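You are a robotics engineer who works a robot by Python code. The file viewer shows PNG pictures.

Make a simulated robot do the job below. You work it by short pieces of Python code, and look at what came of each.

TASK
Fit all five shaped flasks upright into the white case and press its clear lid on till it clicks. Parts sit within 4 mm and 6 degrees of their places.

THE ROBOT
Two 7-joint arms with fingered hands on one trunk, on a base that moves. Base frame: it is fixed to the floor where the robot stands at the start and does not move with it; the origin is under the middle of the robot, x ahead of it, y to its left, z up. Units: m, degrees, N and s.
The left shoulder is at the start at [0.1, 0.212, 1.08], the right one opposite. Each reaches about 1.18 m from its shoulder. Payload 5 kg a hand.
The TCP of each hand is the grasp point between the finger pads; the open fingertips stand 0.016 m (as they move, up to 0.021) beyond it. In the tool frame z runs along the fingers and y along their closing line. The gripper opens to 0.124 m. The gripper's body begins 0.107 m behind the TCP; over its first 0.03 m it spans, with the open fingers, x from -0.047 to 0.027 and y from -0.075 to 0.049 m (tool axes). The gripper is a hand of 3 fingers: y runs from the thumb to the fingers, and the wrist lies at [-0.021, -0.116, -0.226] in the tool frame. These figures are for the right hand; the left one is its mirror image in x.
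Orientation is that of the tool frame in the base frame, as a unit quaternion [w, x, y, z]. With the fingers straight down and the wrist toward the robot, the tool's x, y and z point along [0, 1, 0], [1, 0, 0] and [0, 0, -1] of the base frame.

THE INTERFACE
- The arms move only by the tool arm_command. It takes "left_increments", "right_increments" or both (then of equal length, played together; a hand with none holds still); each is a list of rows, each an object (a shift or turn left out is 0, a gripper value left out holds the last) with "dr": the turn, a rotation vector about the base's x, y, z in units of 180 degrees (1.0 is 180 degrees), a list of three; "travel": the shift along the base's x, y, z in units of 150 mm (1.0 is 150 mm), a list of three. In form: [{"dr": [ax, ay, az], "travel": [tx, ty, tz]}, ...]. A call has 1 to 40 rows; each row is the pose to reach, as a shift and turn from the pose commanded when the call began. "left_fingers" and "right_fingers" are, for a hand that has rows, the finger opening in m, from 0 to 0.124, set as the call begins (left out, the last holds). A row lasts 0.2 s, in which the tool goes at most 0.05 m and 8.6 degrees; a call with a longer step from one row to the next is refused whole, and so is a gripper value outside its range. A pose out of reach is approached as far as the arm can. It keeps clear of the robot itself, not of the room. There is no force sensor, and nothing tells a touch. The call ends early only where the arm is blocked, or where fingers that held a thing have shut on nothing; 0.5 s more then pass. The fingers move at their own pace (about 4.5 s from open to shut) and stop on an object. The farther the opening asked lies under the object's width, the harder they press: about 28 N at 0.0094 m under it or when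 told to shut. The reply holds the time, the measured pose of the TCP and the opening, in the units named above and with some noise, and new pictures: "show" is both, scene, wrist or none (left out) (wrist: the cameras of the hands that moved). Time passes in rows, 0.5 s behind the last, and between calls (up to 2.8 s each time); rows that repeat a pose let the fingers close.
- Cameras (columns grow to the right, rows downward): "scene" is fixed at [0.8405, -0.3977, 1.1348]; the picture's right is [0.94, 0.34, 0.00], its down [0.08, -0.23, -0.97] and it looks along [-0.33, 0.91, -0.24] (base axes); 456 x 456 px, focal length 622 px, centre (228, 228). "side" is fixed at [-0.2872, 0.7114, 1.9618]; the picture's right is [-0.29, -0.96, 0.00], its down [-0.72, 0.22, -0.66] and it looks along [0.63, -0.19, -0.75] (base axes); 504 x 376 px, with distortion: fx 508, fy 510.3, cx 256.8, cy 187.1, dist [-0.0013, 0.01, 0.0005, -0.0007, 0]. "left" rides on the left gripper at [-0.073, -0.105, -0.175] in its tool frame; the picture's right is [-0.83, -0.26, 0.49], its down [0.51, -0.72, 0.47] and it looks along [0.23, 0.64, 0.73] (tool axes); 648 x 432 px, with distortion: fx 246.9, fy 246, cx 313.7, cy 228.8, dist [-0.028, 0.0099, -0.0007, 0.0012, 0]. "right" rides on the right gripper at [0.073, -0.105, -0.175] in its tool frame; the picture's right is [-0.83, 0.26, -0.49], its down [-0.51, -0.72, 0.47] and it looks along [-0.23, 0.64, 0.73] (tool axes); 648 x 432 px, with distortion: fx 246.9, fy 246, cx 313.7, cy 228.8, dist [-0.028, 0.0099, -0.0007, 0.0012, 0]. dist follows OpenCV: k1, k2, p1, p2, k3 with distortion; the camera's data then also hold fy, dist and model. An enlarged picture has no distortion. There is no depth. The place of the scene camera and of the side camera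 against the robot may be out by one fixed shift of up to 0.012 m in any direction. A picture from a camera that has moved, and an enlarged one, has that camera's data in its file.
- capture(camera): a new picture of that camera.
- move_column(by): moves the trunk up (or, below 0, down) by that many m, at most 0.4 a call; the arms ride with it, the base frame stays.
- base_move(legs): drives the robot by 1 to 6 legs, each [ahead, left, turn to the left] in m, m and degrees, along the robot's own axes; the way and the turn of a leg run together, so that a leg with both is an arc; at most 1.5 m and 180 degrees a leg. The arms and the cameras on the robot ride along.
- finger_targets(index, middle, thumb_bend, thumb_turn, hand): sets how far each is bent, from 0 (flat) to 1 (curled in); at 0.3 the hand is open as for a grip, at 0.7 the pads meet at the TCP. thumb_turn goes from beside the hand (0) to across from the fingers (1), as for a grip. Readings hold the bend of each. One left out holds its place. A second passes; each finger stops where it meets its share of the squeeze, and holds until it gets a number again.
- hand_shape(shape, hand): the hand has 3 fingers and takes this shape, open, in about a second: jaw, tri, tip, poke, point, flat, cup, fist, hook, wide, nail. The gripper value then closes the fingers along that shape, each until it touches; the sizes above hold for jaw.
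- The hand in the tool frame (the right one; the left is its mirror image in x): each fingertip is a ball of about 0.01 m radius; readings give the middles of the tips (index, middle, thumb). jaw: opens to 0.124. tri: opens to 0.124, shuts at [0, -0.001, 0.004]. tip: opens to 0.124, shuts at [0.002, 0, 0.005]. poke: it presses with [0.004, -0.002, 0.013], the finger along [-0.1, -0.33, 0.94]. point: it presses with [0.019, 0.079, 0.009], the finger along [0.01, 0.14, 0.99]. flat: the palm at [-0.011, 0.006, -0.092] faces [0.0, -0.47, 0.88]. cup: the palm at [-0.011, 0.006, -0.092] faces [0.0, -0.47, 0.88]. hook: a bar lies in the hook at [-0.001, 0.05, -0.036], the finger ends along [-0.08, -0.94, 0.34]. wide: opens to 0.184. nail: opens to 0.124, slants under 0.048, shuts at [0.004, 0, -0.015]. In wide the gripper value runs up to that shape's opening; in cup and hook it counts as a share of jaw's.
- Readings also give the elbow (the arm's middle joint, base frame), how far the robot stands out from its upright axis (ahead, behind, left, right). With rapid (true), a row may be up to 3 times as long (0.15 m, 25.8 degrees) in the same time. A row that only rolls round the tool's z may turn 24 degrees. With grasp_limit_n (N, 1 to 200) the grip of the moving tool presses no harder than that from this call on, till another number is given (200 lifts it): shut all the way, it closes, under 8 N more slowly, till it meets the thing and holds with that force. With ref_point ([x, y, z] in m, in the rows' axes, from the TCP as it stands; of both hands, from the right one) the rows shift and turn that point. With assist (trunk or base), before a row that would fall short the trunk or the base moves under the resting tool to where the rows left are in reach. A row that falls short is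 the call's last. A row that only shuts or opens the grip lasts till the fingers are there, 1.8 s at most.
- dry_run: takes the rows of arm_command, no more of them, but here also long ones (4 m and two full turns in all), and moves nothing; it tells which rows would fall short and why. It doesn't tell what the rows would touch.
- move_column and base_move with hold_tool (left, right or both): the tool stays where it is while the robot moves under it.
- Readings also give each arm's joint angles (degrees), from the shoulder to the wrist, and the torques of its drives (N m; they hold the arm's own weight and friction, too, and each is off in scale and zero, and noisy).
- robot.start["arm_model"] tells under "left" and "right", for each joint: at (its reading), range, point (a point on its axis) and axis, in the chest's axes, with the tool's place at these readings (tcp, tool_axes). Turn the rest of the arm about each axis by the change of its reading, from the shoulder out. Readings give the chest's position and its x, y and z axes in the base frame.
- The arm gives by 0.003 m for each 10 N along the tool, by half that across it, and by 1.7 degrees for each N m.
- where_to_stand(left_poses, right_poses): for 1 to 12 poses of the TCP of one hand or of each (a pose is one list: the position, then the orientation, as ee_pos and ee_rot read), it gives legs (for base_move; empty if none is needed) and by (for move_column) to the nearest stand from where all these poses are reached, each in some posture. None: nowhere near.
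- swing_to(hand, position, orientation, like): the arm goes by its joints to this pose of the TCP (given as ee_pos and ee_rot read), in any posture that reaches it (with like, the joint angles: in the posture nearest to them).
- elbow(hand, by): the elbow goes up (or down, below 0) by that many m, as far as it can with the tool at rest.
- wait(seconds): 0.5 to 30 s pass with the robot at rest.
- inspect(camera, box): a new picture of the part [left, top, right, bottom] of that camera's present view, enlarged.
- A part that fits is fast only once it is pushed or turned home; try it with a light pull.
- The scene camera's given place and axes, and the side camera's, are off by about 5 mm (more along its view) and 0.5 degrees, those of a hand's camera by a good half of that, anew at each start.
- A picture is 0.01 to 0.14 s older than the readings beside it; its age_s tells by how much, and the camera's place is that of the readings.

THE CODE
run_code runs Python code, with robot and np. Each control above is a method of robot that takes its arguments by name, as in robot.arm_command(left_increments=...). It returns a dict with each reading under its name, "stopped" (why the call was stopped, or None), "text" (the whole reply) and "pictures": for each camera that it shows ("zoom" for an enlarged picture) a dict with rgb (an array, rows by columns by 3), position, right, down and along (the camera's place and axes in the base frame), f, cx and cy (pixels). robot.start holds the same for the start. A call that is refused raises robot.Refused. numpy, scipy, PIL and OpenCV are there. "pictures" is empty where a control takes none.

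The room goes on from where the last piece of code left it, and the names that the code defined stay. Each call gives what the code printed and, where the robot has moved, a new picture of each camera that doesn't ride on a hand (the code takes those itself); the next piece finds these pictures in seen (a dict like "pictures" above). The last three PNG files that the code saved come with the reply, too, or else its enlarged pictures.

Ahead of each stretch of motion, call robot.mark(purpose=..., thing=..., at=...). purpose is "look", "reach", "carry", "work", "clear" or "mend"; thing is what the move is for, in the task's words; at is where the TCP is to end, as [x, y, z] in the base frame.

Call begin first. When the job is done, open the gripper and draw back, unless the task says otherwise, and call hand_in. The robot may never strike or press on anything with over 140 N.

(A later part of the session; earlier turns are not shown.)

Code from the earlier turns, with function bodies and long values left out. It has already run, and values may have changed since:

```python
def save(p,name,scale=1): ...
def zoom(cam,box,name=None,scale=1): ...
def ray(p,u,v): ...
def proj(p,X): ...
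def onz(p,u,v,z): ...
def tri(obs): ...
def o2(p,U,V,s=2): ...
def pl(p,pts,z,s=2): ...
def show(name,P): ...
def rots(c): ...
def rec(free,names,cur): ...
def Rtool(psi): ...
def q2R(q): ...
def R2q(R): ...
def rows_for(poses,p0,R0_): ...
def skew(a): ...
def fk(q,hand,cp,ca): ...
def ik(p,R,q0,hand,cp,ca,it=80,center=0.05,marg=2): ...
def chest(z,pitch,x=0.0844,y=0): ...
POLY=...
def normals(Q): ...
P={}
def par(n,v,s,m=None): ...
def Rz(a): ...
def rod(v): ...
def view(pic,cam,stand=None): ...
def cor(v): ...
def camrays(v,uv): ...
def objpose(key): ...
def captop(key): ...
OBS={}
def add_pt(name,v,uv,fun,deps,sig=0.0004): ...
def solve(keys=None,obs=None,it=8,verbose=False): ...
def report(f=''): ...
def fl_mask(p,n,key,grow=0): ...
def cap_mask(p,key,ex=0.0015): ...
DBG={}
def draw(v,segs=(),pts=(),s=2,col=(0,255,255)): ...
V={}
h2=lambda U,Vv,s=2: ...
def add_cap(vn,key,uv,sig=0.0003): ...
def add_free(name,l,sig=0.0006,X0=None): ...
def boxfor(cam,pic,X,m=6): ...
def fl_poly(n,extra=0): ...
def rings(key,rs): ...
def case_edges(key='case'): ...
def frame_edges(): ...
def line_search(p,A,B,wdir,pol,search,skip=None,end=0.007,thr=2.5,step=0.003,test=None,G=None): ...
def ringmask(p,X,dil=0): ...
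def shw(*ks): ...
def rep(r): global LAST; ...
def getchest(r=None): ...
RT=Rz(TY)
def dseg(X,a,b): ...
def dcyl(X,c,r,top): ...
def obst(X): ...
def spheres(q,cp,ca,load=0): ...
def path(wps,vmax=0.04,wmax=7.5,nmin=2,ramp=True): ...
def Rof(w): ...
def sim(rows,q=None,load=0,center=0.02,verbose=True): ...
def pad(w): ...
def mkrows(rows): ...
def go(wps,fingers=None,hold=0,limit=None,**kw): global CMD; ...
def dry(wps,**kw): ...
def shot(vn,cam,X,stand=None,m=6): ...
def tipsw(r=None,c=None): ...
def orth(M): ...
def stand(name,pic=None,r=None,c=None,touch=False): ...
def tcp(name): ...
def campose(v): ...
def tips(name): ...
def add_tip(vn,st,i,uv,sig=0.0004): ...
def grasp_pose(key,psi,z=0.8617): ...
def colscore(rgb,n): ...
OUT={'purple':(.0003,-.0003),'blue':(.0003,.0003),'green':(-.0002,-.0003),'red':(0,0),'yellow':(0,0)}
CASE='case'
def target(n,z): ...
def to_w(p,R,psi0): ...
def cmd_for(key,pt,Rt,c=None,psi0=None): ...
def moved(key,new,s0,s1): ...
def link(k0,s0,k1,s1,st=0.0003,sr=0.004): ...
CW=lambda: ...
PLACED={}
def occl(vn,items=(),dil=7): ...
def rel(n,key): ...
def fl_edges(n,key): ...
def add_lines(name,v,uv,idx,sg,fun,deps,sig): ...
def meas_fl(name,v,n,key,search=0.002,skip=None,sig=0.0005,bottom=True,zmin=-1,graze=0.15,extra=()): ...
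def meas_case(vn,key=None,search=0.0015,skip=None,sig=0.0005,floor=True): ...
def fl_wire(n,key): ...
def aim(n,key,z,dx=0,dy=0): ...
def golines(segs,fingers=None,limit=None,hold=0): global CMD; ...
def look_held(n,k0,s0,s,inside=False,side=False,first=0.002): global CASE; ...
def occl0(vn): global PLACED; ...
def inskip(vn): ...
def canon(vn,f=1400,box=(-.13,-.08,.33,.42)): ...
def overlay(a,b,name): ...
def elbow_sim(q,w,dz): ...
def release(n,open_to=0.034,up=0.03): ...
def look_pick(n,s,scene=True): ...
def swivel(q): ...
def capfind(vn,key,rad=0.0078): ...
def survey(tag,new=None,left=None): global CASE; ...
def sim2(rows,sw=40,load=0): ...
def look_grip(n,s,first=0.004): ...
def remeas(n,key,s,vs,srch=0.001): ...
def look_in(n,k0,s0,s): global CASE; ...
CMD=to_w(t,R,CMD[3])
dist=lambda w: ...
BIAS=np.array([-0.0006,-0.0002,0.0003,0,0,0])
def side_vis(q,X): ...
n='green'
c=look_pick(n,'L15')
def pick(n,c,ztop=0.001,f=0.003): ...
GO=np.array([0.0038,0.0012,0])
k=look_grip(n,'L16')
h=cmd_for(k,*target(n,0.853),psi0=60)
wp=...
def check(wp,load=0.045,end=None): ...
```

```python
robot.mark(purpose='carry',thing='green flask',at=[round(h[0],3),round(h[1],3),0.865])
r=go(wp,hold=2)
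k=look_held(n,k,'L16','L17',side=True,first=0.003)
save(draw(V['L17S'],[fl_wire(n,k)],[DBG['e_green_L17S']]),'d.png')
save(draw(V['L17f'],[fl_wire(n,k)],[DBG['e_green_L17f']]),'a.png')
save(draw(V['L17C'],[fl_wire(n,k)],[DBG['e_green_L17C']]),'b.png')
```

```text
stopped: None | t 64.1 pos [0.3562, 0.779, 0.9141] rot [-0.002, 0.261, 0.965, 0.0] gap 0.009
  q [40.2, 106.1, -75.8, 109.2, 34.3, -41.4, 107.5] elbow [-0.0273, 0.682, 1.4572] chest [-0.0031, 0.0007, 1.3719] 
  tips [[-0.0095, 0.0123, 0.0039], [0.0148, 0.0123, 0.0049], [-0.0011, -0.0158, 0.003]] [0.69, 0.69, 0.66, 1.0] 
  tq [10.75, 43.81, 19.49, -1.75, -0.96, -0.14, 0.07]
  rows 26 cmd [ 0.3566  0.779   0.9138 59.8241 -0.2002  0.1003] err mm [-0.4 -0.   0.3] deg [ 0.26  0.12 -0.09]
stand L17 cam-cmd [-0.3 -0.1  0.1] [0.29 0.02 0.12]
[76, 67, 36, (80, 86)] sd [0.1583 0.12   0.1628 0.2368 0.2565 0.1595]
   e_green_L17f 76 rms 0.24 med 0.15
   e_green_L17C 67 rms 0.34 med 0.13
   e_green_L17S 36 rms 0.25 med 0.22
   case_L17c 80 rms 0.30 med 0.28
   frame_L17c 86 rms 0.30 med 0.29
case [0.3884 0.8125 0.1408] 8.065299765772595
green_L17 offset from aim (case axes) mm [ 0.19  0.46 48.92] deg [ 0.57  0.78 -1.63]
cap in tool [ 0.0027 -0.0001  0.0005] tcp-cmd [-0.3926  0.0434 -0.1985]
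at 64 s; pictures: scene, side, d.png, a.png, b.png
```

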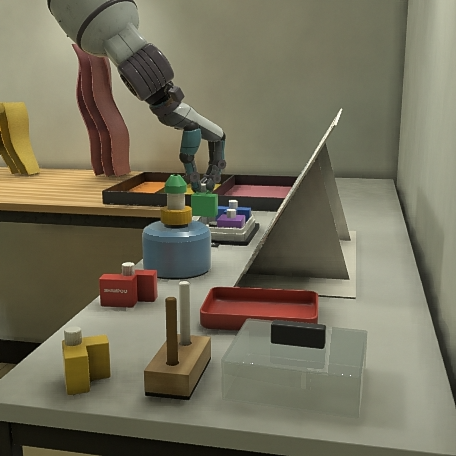

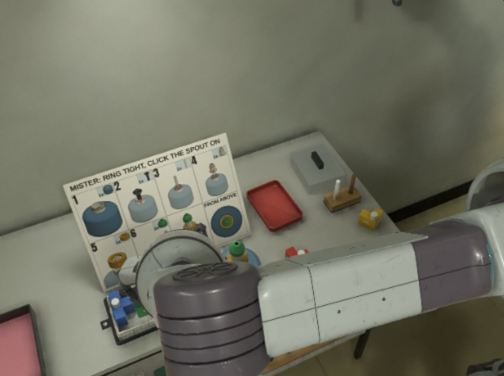

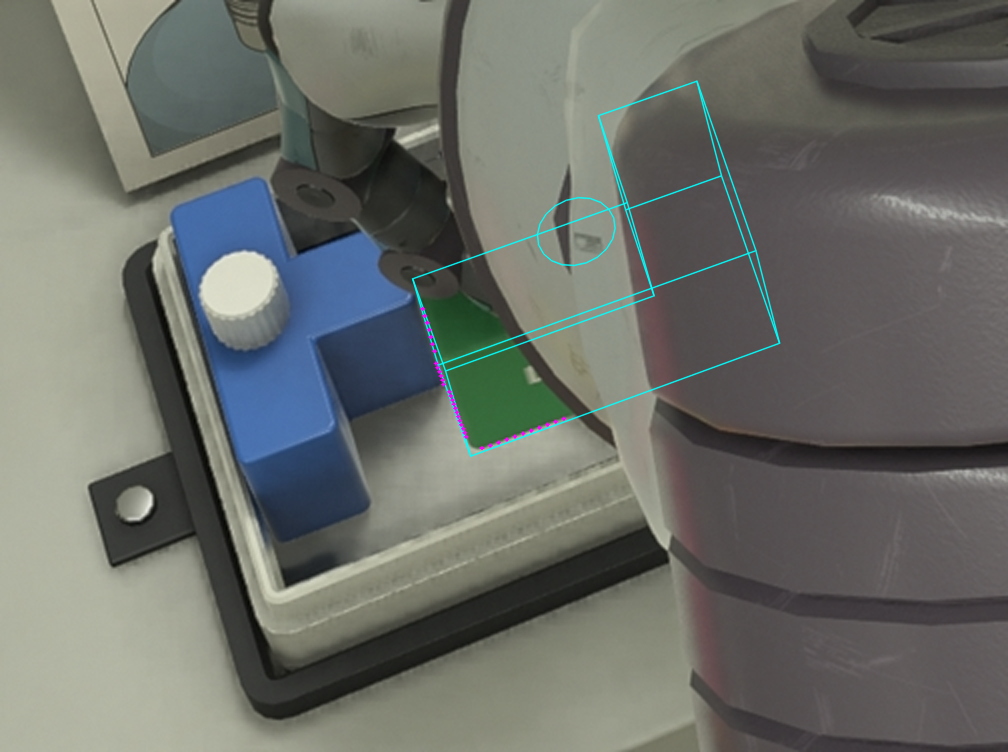

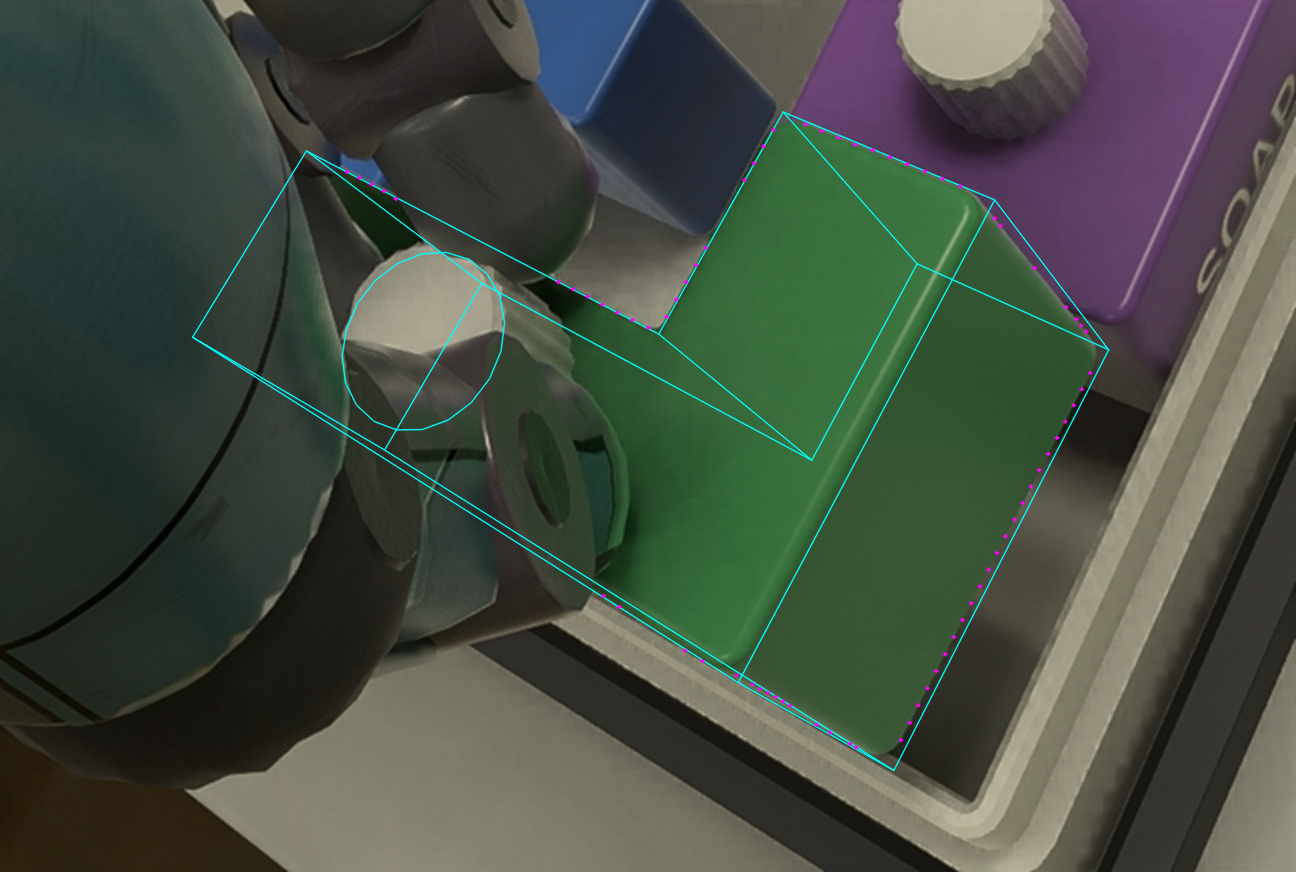

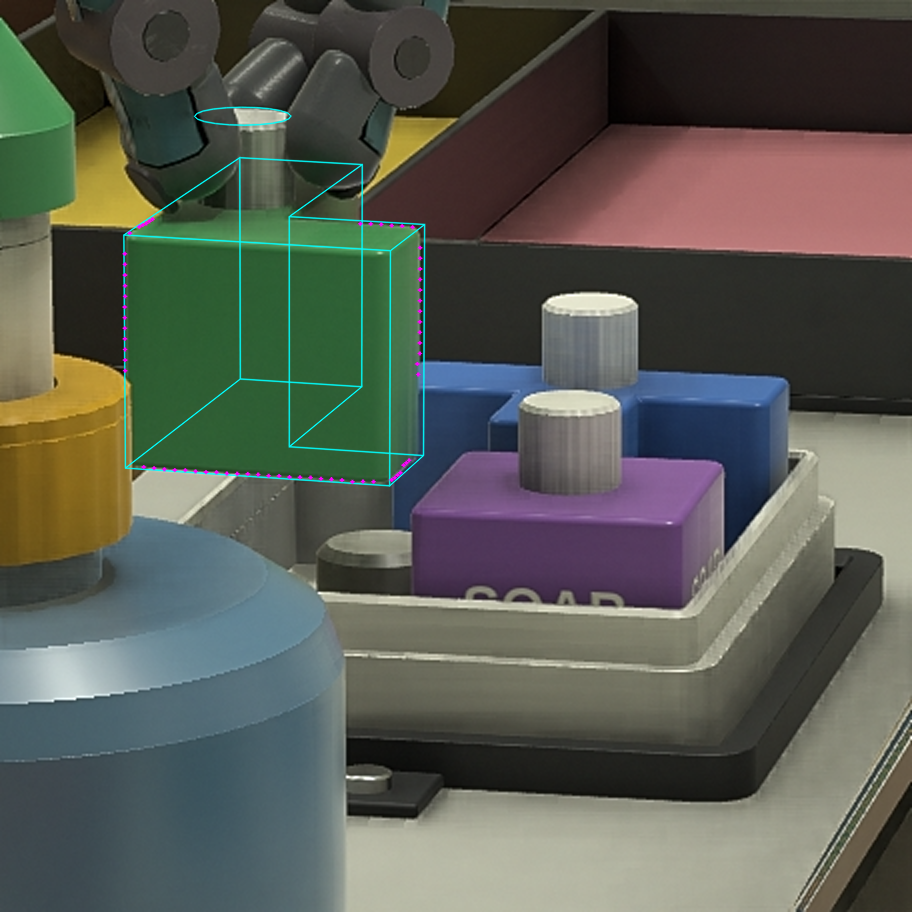

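```python
for srch in(.0015,.001):
    print(remeas(n,k,'L17',['L17f','L17C','L17S'],srch));sd=solve()
report('_L17');rel(n,k);print(P['dim']*1000,P['cdim']*1000,P['fdim']*1000);shw('cam_left','v_L17',CASE,'frame','off_green')
def runs(o):
    x=OBS[o][0]()*OBS[o][2]*1000;u=DBG[o];br=np.r_[0,np.where(np.linalg.norm(np.diff(u,axis=0),axis=1)>25)[0]+1,len(u)]
    print(o,[(tuple((u[a]*2).astype(int).tolist()),int(b-a),round(float(np.median(x[a:b])),2)) for a,b in zip(br[:-1],br[1:])])
for o in OBS:
    if o.startswith(('case_L','frame_L','case_l','frame_l','case_B','frame_B')) and o in DBG: runs(o)
save(draw(V['L17c'],[frame_edges()[:2],[x[:12] for x in case_edges(CASE)[:2]]],[DBG['case_L17c'],DBG['frame_L17c']]),'a.png')
save(V['L17c']['pic'],'b.png',2)
```

```text
[74, 65, 36, (80, 86)]
[78, 65, 37, (80, 87)]
   e_green_L17f 78 rms 0.16 med 0.10
   e_green_L17C 65 rms 0.28 med 0.09
   e_green_L17S 37 rms 0.21 med 0.01
   case_L17c 80 rms 0.10 med 0.03
   frame_L17c 87 rms 0.11 med 0.03
green_L17 offset from aim (case axes) mm [ 0.4   0.89 48.65] deg [-0.03  0.59 -1.99]
[25.9892  0.7781 43.795   0.5795  9.     15.9499  1.9775  2.8837] [52.7439 65.4847 31.6882  2.8147  4.1609 21.5081  6.2652  0.9731] [67.8621 81.1296  9.7786]
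cam_left [-0.0038  0.0029  0.0027 -0.003   0.0028  0.0019] +- [0.0004 0.0003 0.0003 0.0009 0.0012 0.0009] yaw 0.11
v_L17 [-0.0001 -0.0002 -0.0006  0.001  -0.0029 -0.0019] +- [0.0003 0.0003 0.0003 0.0014 0.0013 0.0011] yaw -0.11
case_B [0.3882 0.8115 0.1415] +- [0.0002 0.0002 0.0012] yaw 8.11
frame [0.3882 0.8118 0.1439] +- [0.0002 0.0002 0.0007] yaw 8.25
off_green [-0.0004  0.0005] +- [0.0003 0.0003] yaw 0.03
case_lcase [((711, 252), 39, -0.08), ((150, 690), 8, -0.05), ((957, 840), 27, 0.02), ((1019, 849), 29, -0.0), ((746, 295), 35, -0.03), ((264, 675), 9, -0.1)]
frame_lcase [((1157, 845), 9, -0.02), ((1009, 432), 6, -0.01), ((813, 119), 47, 0.13)]
case_L5c [((283, 437), 19, 0.03), ((889, 562), 33, -0.01), ((315, 759), 36, 0.09), ((926, 581), 35, 0.02), ((349, 449), 18, -0.06)]
frame_L5c [((1012, 605), 38, -0.05), ((370, 822), 40, -0.08)]
case_L6c [((280, 395), 25, 0.0), ((878, 568), 14, 0.02), ((325, 789), 40, 0.38), ((916, 587), 16, 0.01), ((783, 213), 10, 0.02), ((319, 811), 41, -0.31)]
frame_L6c [((1002, 611), 38, -0.05), ((365, 857), 43, -0.02)]
case_L6C [((764, 318), 4, 0.06), ((415, 303), 27, -0.07), ((326, 462), 5, -0.23), ((714, 452), 32, -0.03), ((714, 525), 38, 0.01)]
frame_L6C [((439, 649), 16, -0.09), ((756, 650), 48, -0.03)]
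case_L11c [((872, 315), 39, 0.31), ((553, 697), 10, -0.02), ((688, 561), 2, -0.16), ((762, 488), 13, -0.02), ((570, 729), 33, 0.01)]
frame_L11c [((491, 714), 7, 0.04), ((617, 801), 16, -0.09), ((844, 573), 16, -0.1), ((987, 341), 48, -0.07)]
case_L12c [((534, 64), 4, -0.01), ((858, 317), 40, 0.13), ((803, 428), 7, 0.0), ((532, 724), 35, 0.04)]
frame_L12c [((478, 740), 4, 0.03), ((580, 799), 16, 0.03), ((822, 581), 16, -0.03), ((980, 349), 48, -0.1)]
case_L12C [((374, 384), 26, -0.14), ((327, 546), 14, -0.03), ((700, 556), 17, 0.03), ((789, 438), 5, 0.01), ((338, 600), 21, 0.04), ((713, 610), 43, 0.09)]
frame_L12C [((489, 736), 11, -0.07), ((756, 735), 48, -0.03)]
case_L13c [((530, 62), 4, 0.04), ((855, 314), 40, 0.13), ((800, 425), 7, -0.08), ((529, 722), 34, 0.04)]
frame_L13c [((474, 738), 4, -0.0), ((577, 797), 15, 0.03), ((819, 579), 16, -0.06), ((977, 346), 48, -0.1)]
case_L13C [((373, 385), 25, -0.22), ((328, 547), 18, -0.03), ((699, 556), 17, 0.06), ((798, 429), 3, 0.01), ((338, 601), 21, -0.05), ((713, 610), 42, 0.1)]
frame_L13C [((440, 734), 14, -0.08), ((756, 736), 48, -0.04)]
case_L14c [((538, 63), 5, -0.03), ((856, 321), 40, 0.09), ((798, 432), 7, -0.05), ((822, 463), 8, -0.01)]
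frame_L14c [((567, 802), 16, 0.06), ((816, 587), 16, -0.05), ((982, 353), 48, -0.09)]
case_L14C [((376, 348), 26, -0.24), ((327, 510), 6, -0.04), ((647, 526), 1, -0.02), ((798, 392), 6, -0.06), ((337, 564), 21, -0.04), ((713, 574), 12, 0.1), ((799, 461), 13, 0.09)]
frame_L14C [((440, 697), 16, -0.07), ((756, 699), 48, -0.04)]
case_BS [((461, 131), 17, -0.17), ((296, 598), 41, -0.16), ((294, 633), 44, 0.03)]
frame_BS [((873, 417), 14, 0.07), ((789, 206), 16, 0.08), ((125, 288), 17, 0.03), ((200, 545), 13, 0.03), ((299, 713), 48, 0.17)]
case_BC [((376, 347), 26, -0.16), ((328, 508), 15, -0.23), ((700, 518), 41, -0.05), ((338, 562), 21, -0.17), ((714, 572), 43, 0.02)]
frame_BC [((440, 696), 14, -0.06), ((756, 698), 48, -0.03)]
case_L17c [((652, 115), 12, -0.27), ((736, 678), 33, 0.03), ((759, 713), 35, 0.03)]
frame_L17c [((823, 783), 39, -0.03), ((1012, 182), 7, 0.12), ((667, 91), 20, -0.01), ((486, 639), 21, 0.15)]
at 64 s; pictures: a.png, b.png
```

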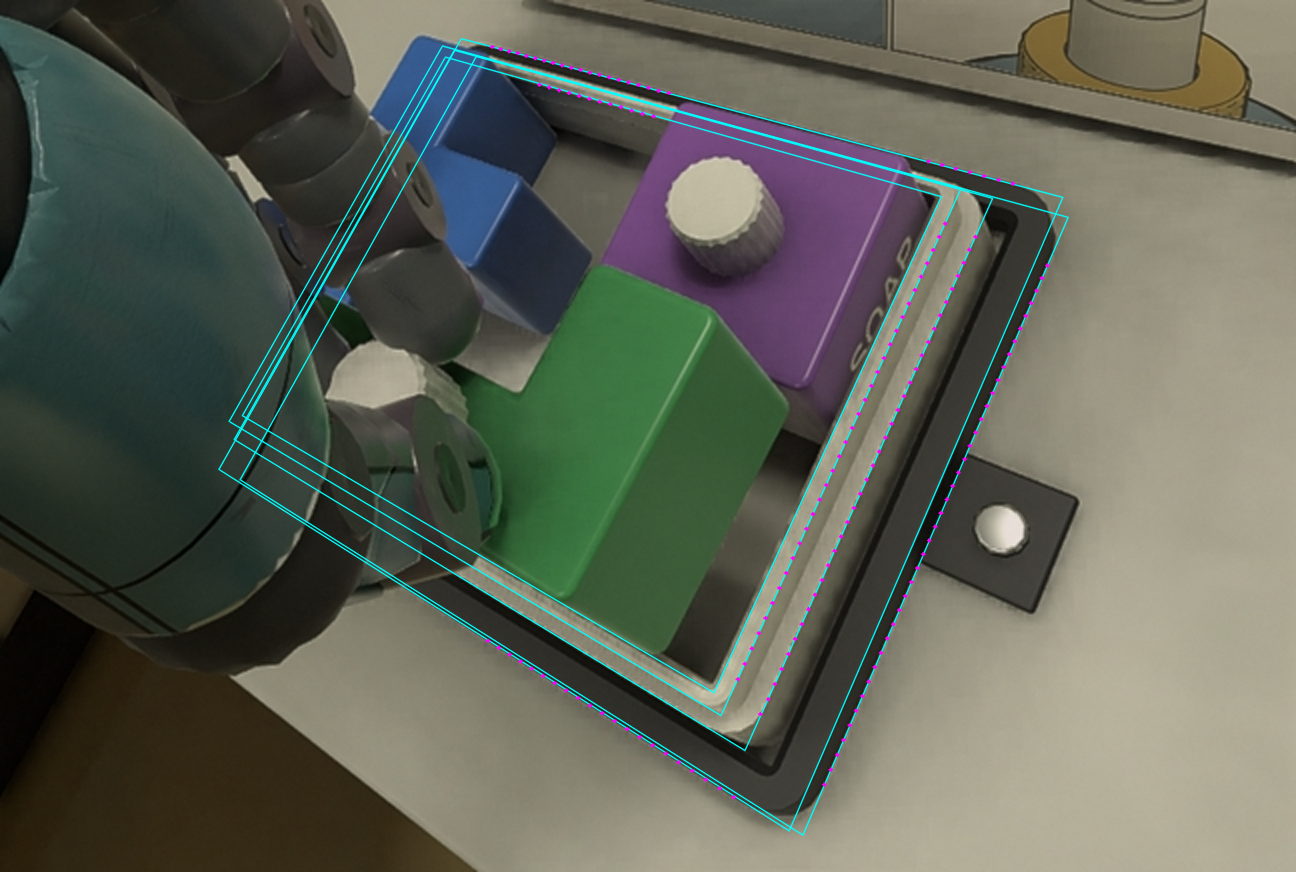

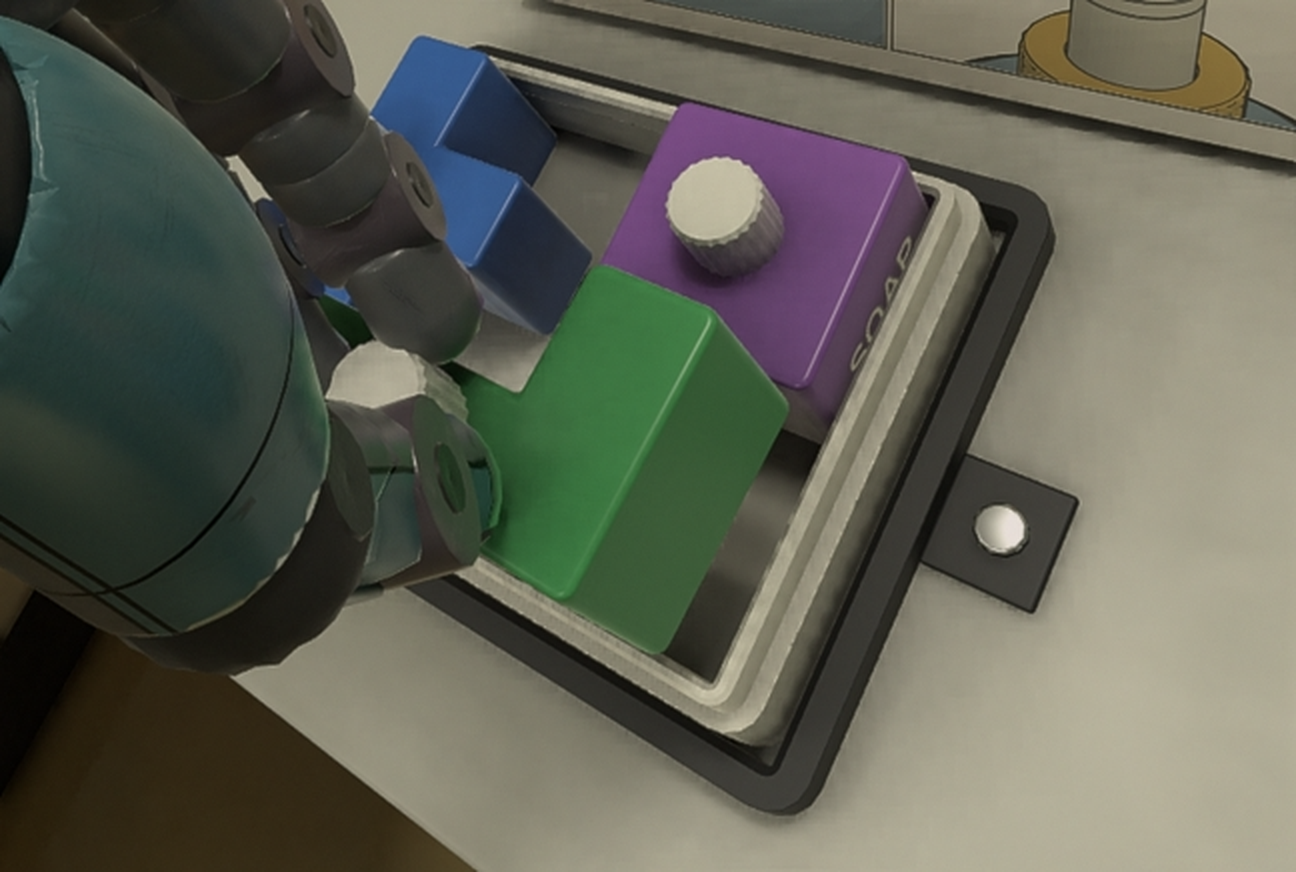

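```python
segs=[(aim(n,k,0.850,.0003,.0009),2),(aim(n,k,0.836,.0004,.0009),3),(aim(n,k,0.826,.0004,.0009),3),(aim(n,k,0.809,.0002,.0002),3),(aim(n,k,0.8045),2)]
txt=robot.dry_run(left_increments=mkrows([s[0] for s in segs]))['text'].split('\n')[0];print(txt)
if txt.startswith('every'):
    r=golines(segs,hold=1)
    k=look_in(n,k,'L17','L18')
```

```text
every row is in reach
stopped: None | t 67.1 pos [0.3559, 0.7782, 0.8651] rot [0.001, 0.244, 0.97, 0.002] gap 0.009
  q [39.8, 101.6, -78.7, 106.3, 29.0, -42.2, 114.0] elbow [-0.0099, 0.6895, 1.4263] chest [-0.0031, 0.0007, 1.3719] 
  tips [[-0.0095, 0.0123, 0.0039], [0.0148, 0.0123, 0.0049], [-0.0011, -0.0158, 0.003]] [0.69, 0.69, 0.66, 1.0] 
  tq [11.87, 44.36, 19.02, -1.28, -1.02, -0.24, 0.17]
  rows 14 cmd [ 0.3558  0.7781  0.8653 61.8148 -0.078  -0.4888] err mm [ 0.1  0.1 -0.2] deg [ 0.27  0.32 -0.05]
stand L18 cam-cmd [-1.8  0.4  1.4] [0.41 0.1  0.04]
   case_L18c 54 rms 0.06 med 0.04
   frame_L18c 55 rms 0.09 med 0.05
   case_L18C 104 rms 0.11 med 0.06
   frame_L18C 64 rms 0.06 med 0.04
case [0.3882 0.8115 0.1422] 8.149712969560536
green_L18 offset from aim (case axes) mm [-0.06  0.05  0.97] deg [0.08 0.26 0.04]
tcp-cmd [-0.1226 -0.2801  0.3328]
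at 67 s; pictures: scene, side, a.png, b.png, c.png
```

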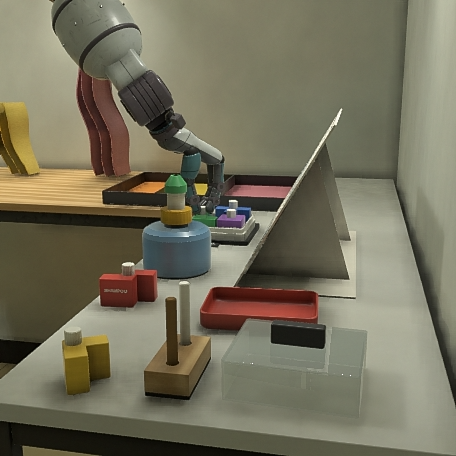

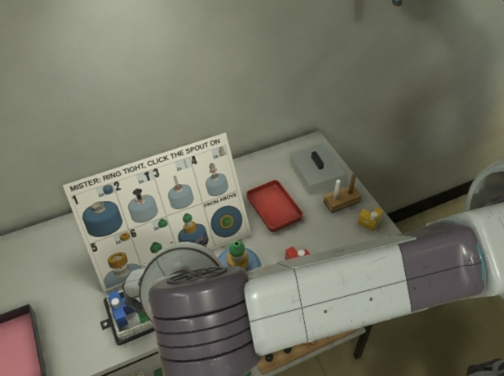

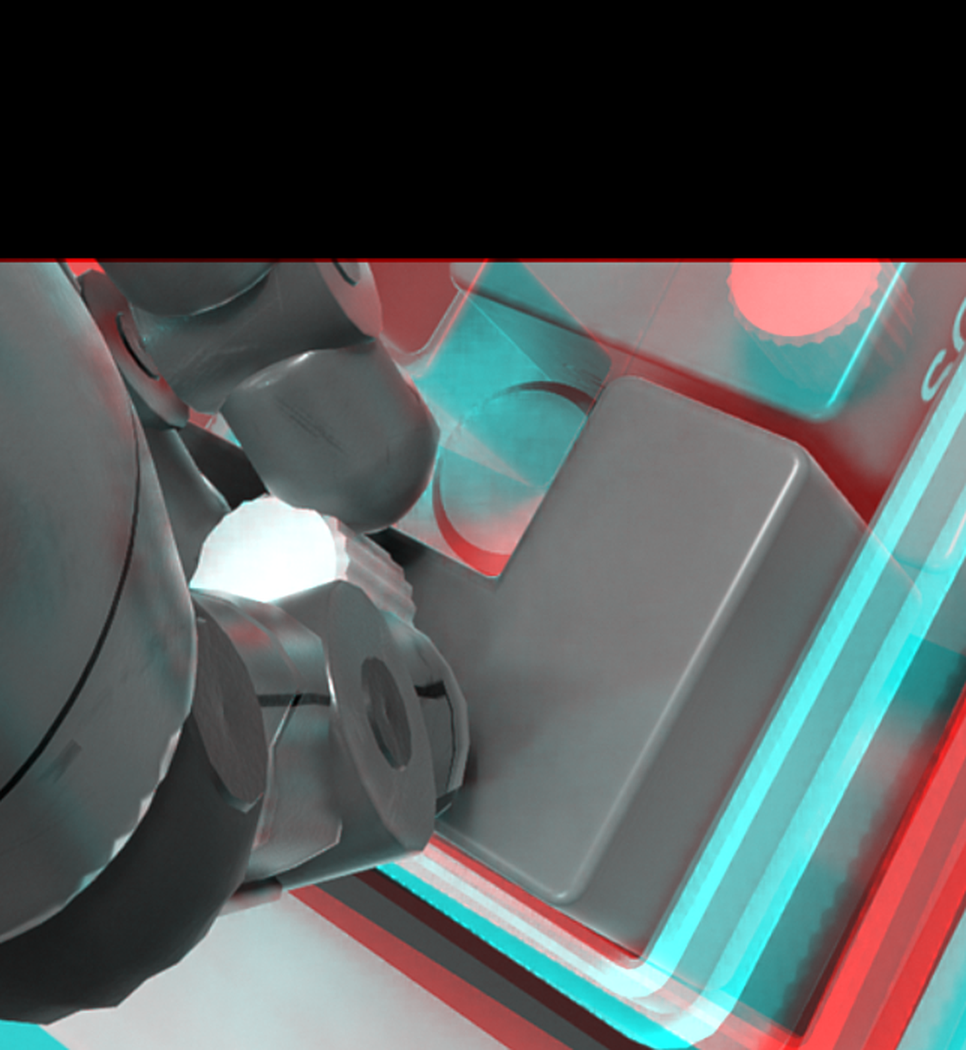

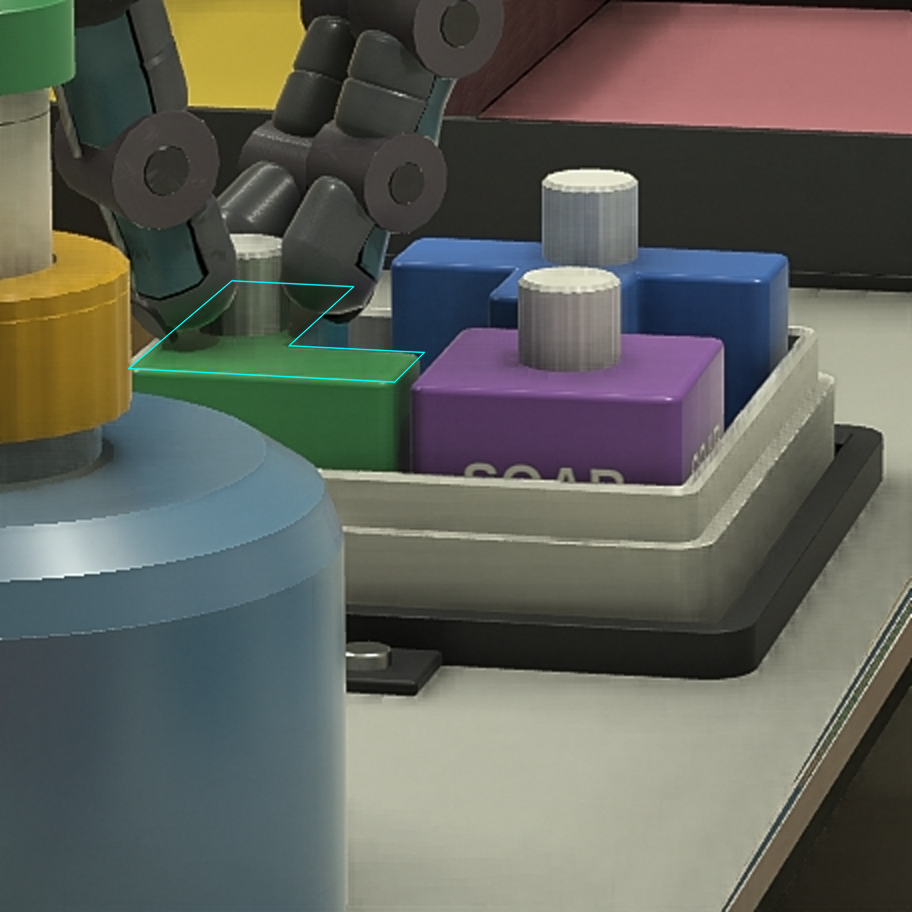

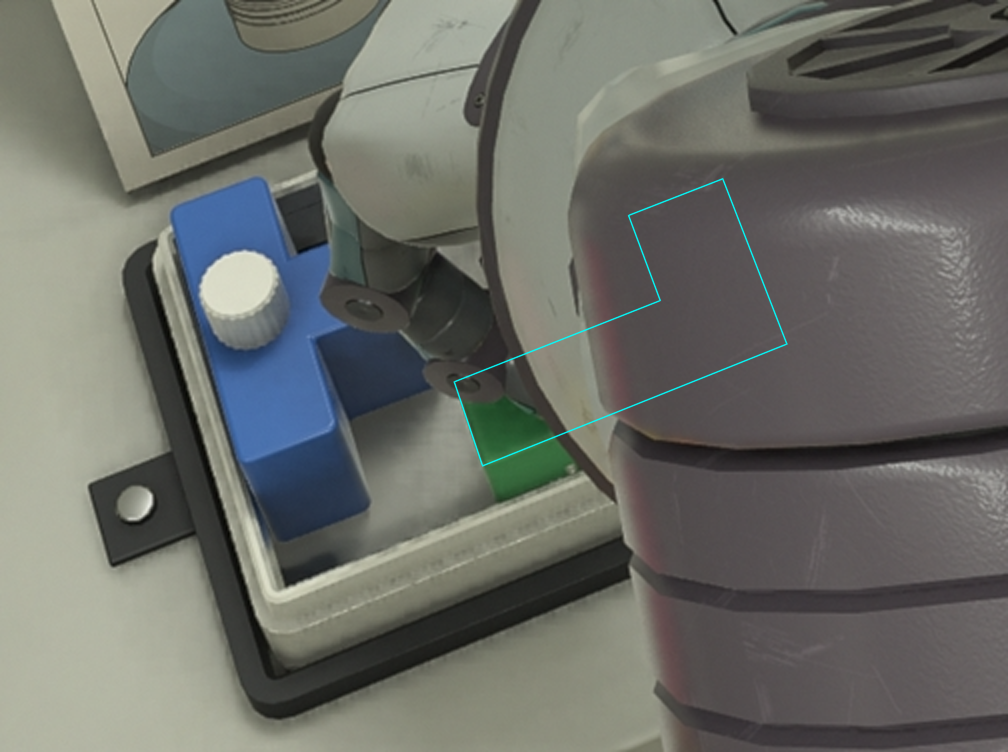

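```python
def release(n,open_to=0.026,up=0.03,dz=-0.0008,d=(0,0)):
    robot.mark(purpose='clear',thing=n+' flask',at=(CMD[:3]+[0,0,up]).round(3).tolist())
    c0=CMD+np.r_[RT@[d[0],d[1],dz],0,0,0]
    return golines([(c0,1),(c0,2),(c0+[0,0,.006,0,0,0],1),(c0+[0,0,up,0,0,0],2)],fingers=open_to)
r=golines([(CMD+[0,0,-.0009,0,0,0],1)])
r=release('green',dz=0)
n='red';g=grasp_pose(n,-100,0.8608)-BIAS
w1=[CMD+[0,0,.05,-3,0,0],[0.42,0.71,1.03,20,0,0],[0.47,0.53,1.04,-45,0,0],g+[0.01,0.01,.12,12,0,0],g+[0,0,.035,0,0,0]]
ok=check(w1,0,end=g);sim2([g],45);sim2([g],80)
```

```text
stopped: None | t 67.3 pos [0.3561, 0.7782, 0.8649] rot [0.001, 0.244, 0.97, 0.002] gap 0.009
  q [39.8, 101.6, -78.7, 106.3, 29.0, -42.1, 114.0] elbow [-0.0099, 0.6895, 1.4263] chest [-0.0031, 0.0007, 1.3719] 
  tips [[-0.0095, 0.0123, 0.0039], [0.0148, 0.0123, 0.0049], [-0.0011, -0.0158, 0.003]] [0.69, 0.69, 0.66, 1.0] 
  tq [11.0, 44.58, 18.02, -1.74, -1.17, -0.3, 0.12]
  rows 1 cmd [ 0.3558  0.7781  0.8644 61.8148 -0.078  -0.4888] err mm [0.3 0.1 0.5] deg [ 0.27  0.32 -0.05]
stopped: None | t 70.0 pos [0.3557, 0.7787, 0.894] rot [0.001, 0.244, 0.97, 0.002] gap 0.0269
  q [40.0, 104.2, -77.0, 108.3, 31.9, -42.6, 111.5] elbow [-0.0196, 0.6819, 1.4454] chest [-0.0033, 0.0005, 1.3719] 
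  tips [[-0.0075, 0.023, 0.0062], [0.0159, 0.023, 0.0038], [-0.0003, -0.0236, 0.0039]] [0.62, 0.62, 0.61, 1.0] 
  tq [10.55, 43.18, 18.74, -2.27, -0.97, -0.16, 0.16]
  rows 6 cmd [ 0.3558  0.7781  0.8944 61.8148 -0.078  -0.4888] err mm [-0.1  0.6 -0.4] deg [ 0.27  0.32 -0.05]
26 rows; margin 15 err 0.0000 {'card': (0.115, 'hand3', 12), 'mister': (0.062, 'hand0', 17), 'rods': (0.185, 'hand3', 25), 'wall': (0.289, 'hand3', 12)} q [-42. 126.  -3. 114. -10.  32.  48.] elbow [0.26 0.6  1.51]
swivel 45 {'card': (0.115, 'hand3', 12), 'mister': (0.043, 'f55', 25), 'rods': (0.185, 'hand3', 25), 'wall': (0.289, 'hand3', 12)}
every row is in reach
swivel 45 {'card': (0.147, 'hand0', 0), 'mister': (0.034, 'f55', 0), 'rods': (0.183, 'hand3', 0), 'wall': (0.337, 'w6a', 0)}
swivel 80 {'card': (0.147, 'hand0', 0), 'mister': (0.055, 'w6a', 0), 'rods': (0.183, 'hand3', 0), 'wall': (0.337, 'w6a', 0)}
at 70 s; pictures: scene, side
```

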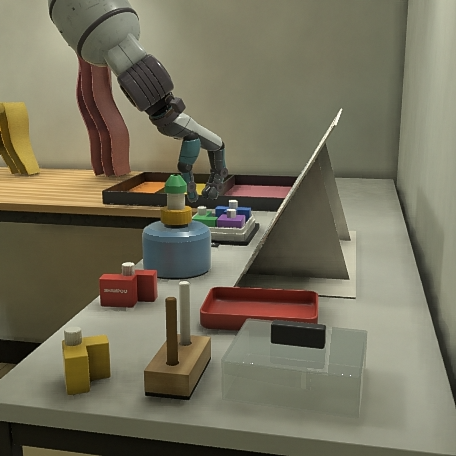

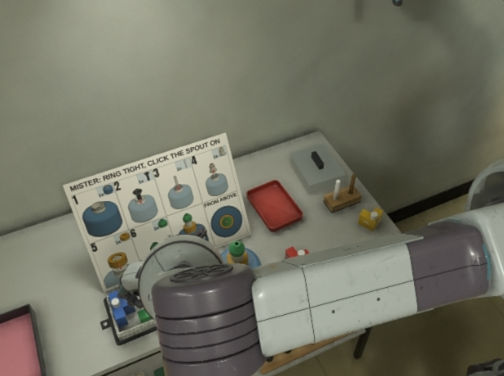

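```python
robot.mark(purpose='reach',thing='red flask',at=g[:3].round(3).tolist())
r=go(w1,hold=2,fingers=0.034)
c=look_pick(n,'L19')
def survey(tag,new=None,left=None):
    global CASE
    ck='case_'+tag;par(ck,P[CASE],[.002,.002,.02]);CASE=ck
    if new:
        pt,Rt=target(new,0);par(new+'_x_in',[pt[0],pt[1],np.arctan2(Rt[1,0],Rt[0,0])],[.003,.003,.05]);PLACED[new]=new+'_x_in'
    for n in PLACED: k=n+'_'+tag+'_in';par(k,P[PLACED[n]],[.003,.003,.05]);PLACED[n]=k
    X=np.concatenate([CW()]+[fl_wire(n,k)[0] for n,k in PLACED.items()])
    shot(tag+'S','side',X,m=2);shot(tag+'C','scene',X,m=2);vs=[tag+'S',tag+'C']
    if left: shot(tag+'L','left',X,left);vs.append(tag+'L')
    pts={vn:[] for vn in vs}
    for srch in(.002,.001,.0008):
        for vn in vs:
            meas_case(vn,search=srch,skip=occl(vn),floor=False)
            for n,k in PLACED.items():
                p=cor(V[vn]);sk=occl0(vn)
                for n2,k2 in PLACED.items(): sk|=cap_mask(p,k2)
                if vn[-1]!='C': meas_fl('e_%s_%s'%(n,vn),V[vn],n,k,srch,zmin=0.842,skip=sk)
                else: uv=capfind(vn,k);add_cap(vn,k,uv,0.0003);pts[vn].append(uv)
        sd=solve([CASE]+list(PLACED.values())+(['v_'+left] if left else []))
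    report('_'+tag);print('case',P[CASE],np.degrees(P[CASE][2]))
    for n,k in PLACED.items(): rel(n,k)
    for vn,f in zip(vs,'dec'): save(draw(V[vn],[[x[:len(POLY[n])] for x in fl_wire(n,k)] for n,k in PLACED.items()],[pts[vn]]+[DBG.get('e_%s_%s'%(n,vn),[]) for n in PLACED]),f+'.png')
survey('D','green')
save(draw(V['L19p'],[fl_wire(n,n)],[proj(cor(V['L19p']),tips('L19'))]),'a.png')
```

```text
stopped: None | t 75.8 pos [0.3942, 0.3876, 0.896] rot [0.001, 0.996, -0.086, 0.004] gap 0.0334
  q [-43.3, 134.2, -8.5, 113.6, 10.8, 32.0, 30.5] elbow [0.2984, 0.559, 1.5376] chest [-0.0045, -0.0002, 1.3724] 
  tips [[-0.0087, 0.0269, 0.0046], [0.0157, 0.0275, 0.0058], [0.0006, -0.0289, 0.0048]] [0.59, 0.59, 0.59, 1.0] 
  tq [38.38, 18.9, 9.25, -0.66, 0.59, 1.49, 0.12]
  rows 28 cmd [   0.3939    0.3877    0.8955 -100.        0.        0.    ] err mm [ 0.3 -0.1  0.5] deg [-0.15 -0.45  0.13]
stand L19 cam-cmd [-1.1 -0.6 -0.9] [-0.27 -0.33  0.29]
   e_red_L19p 84 rms 0.11 med 0.08
cap top in tool [0.0038 0.0012 0.036 ] tcp-cmd [-0.7898 -0.0697  0.1878]
   e_purple_DS 24 rms 0.15 med 0.09
   e_blue_DS 45 rms 0.09 med 0.02
   e_green_DS 60 rms 0.37 med 0.25
   cap_purple_D_in_DC 2 rms 0.12 med 0.12
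   cap_blue_D_in_DC 2 rms 0.31 med 0.30
   cap_green_D_in_DC 2 rms 0.37 med 0.36
   case_DS 102 rms 0.13 med 0.14
   frame_DS 105 rms 0.12 med 0.08
   case_DC 109 rms 0.08 med 0.06
   frame_DC 63 rms 0.06 med 0.03
case [0.3881 0.8122 0.1418] 8.123784371403518
purple_D_in offset from aim (case axes) mm [ 0.08  0.31 -0.12] deg [0.   0.   1.03]
blue_D_in offset from aim (case axes) mm [-1.73  0.13 -0.12] deg [ 0.    0.   -0.32]
green_D_in offset from aim (case axes) mm [ 0.15 -0.94 -0.12] deg [ 0.    0.   -0.53]
at 76 s; pictures: scene, side, d.png, e.png, a.png
```

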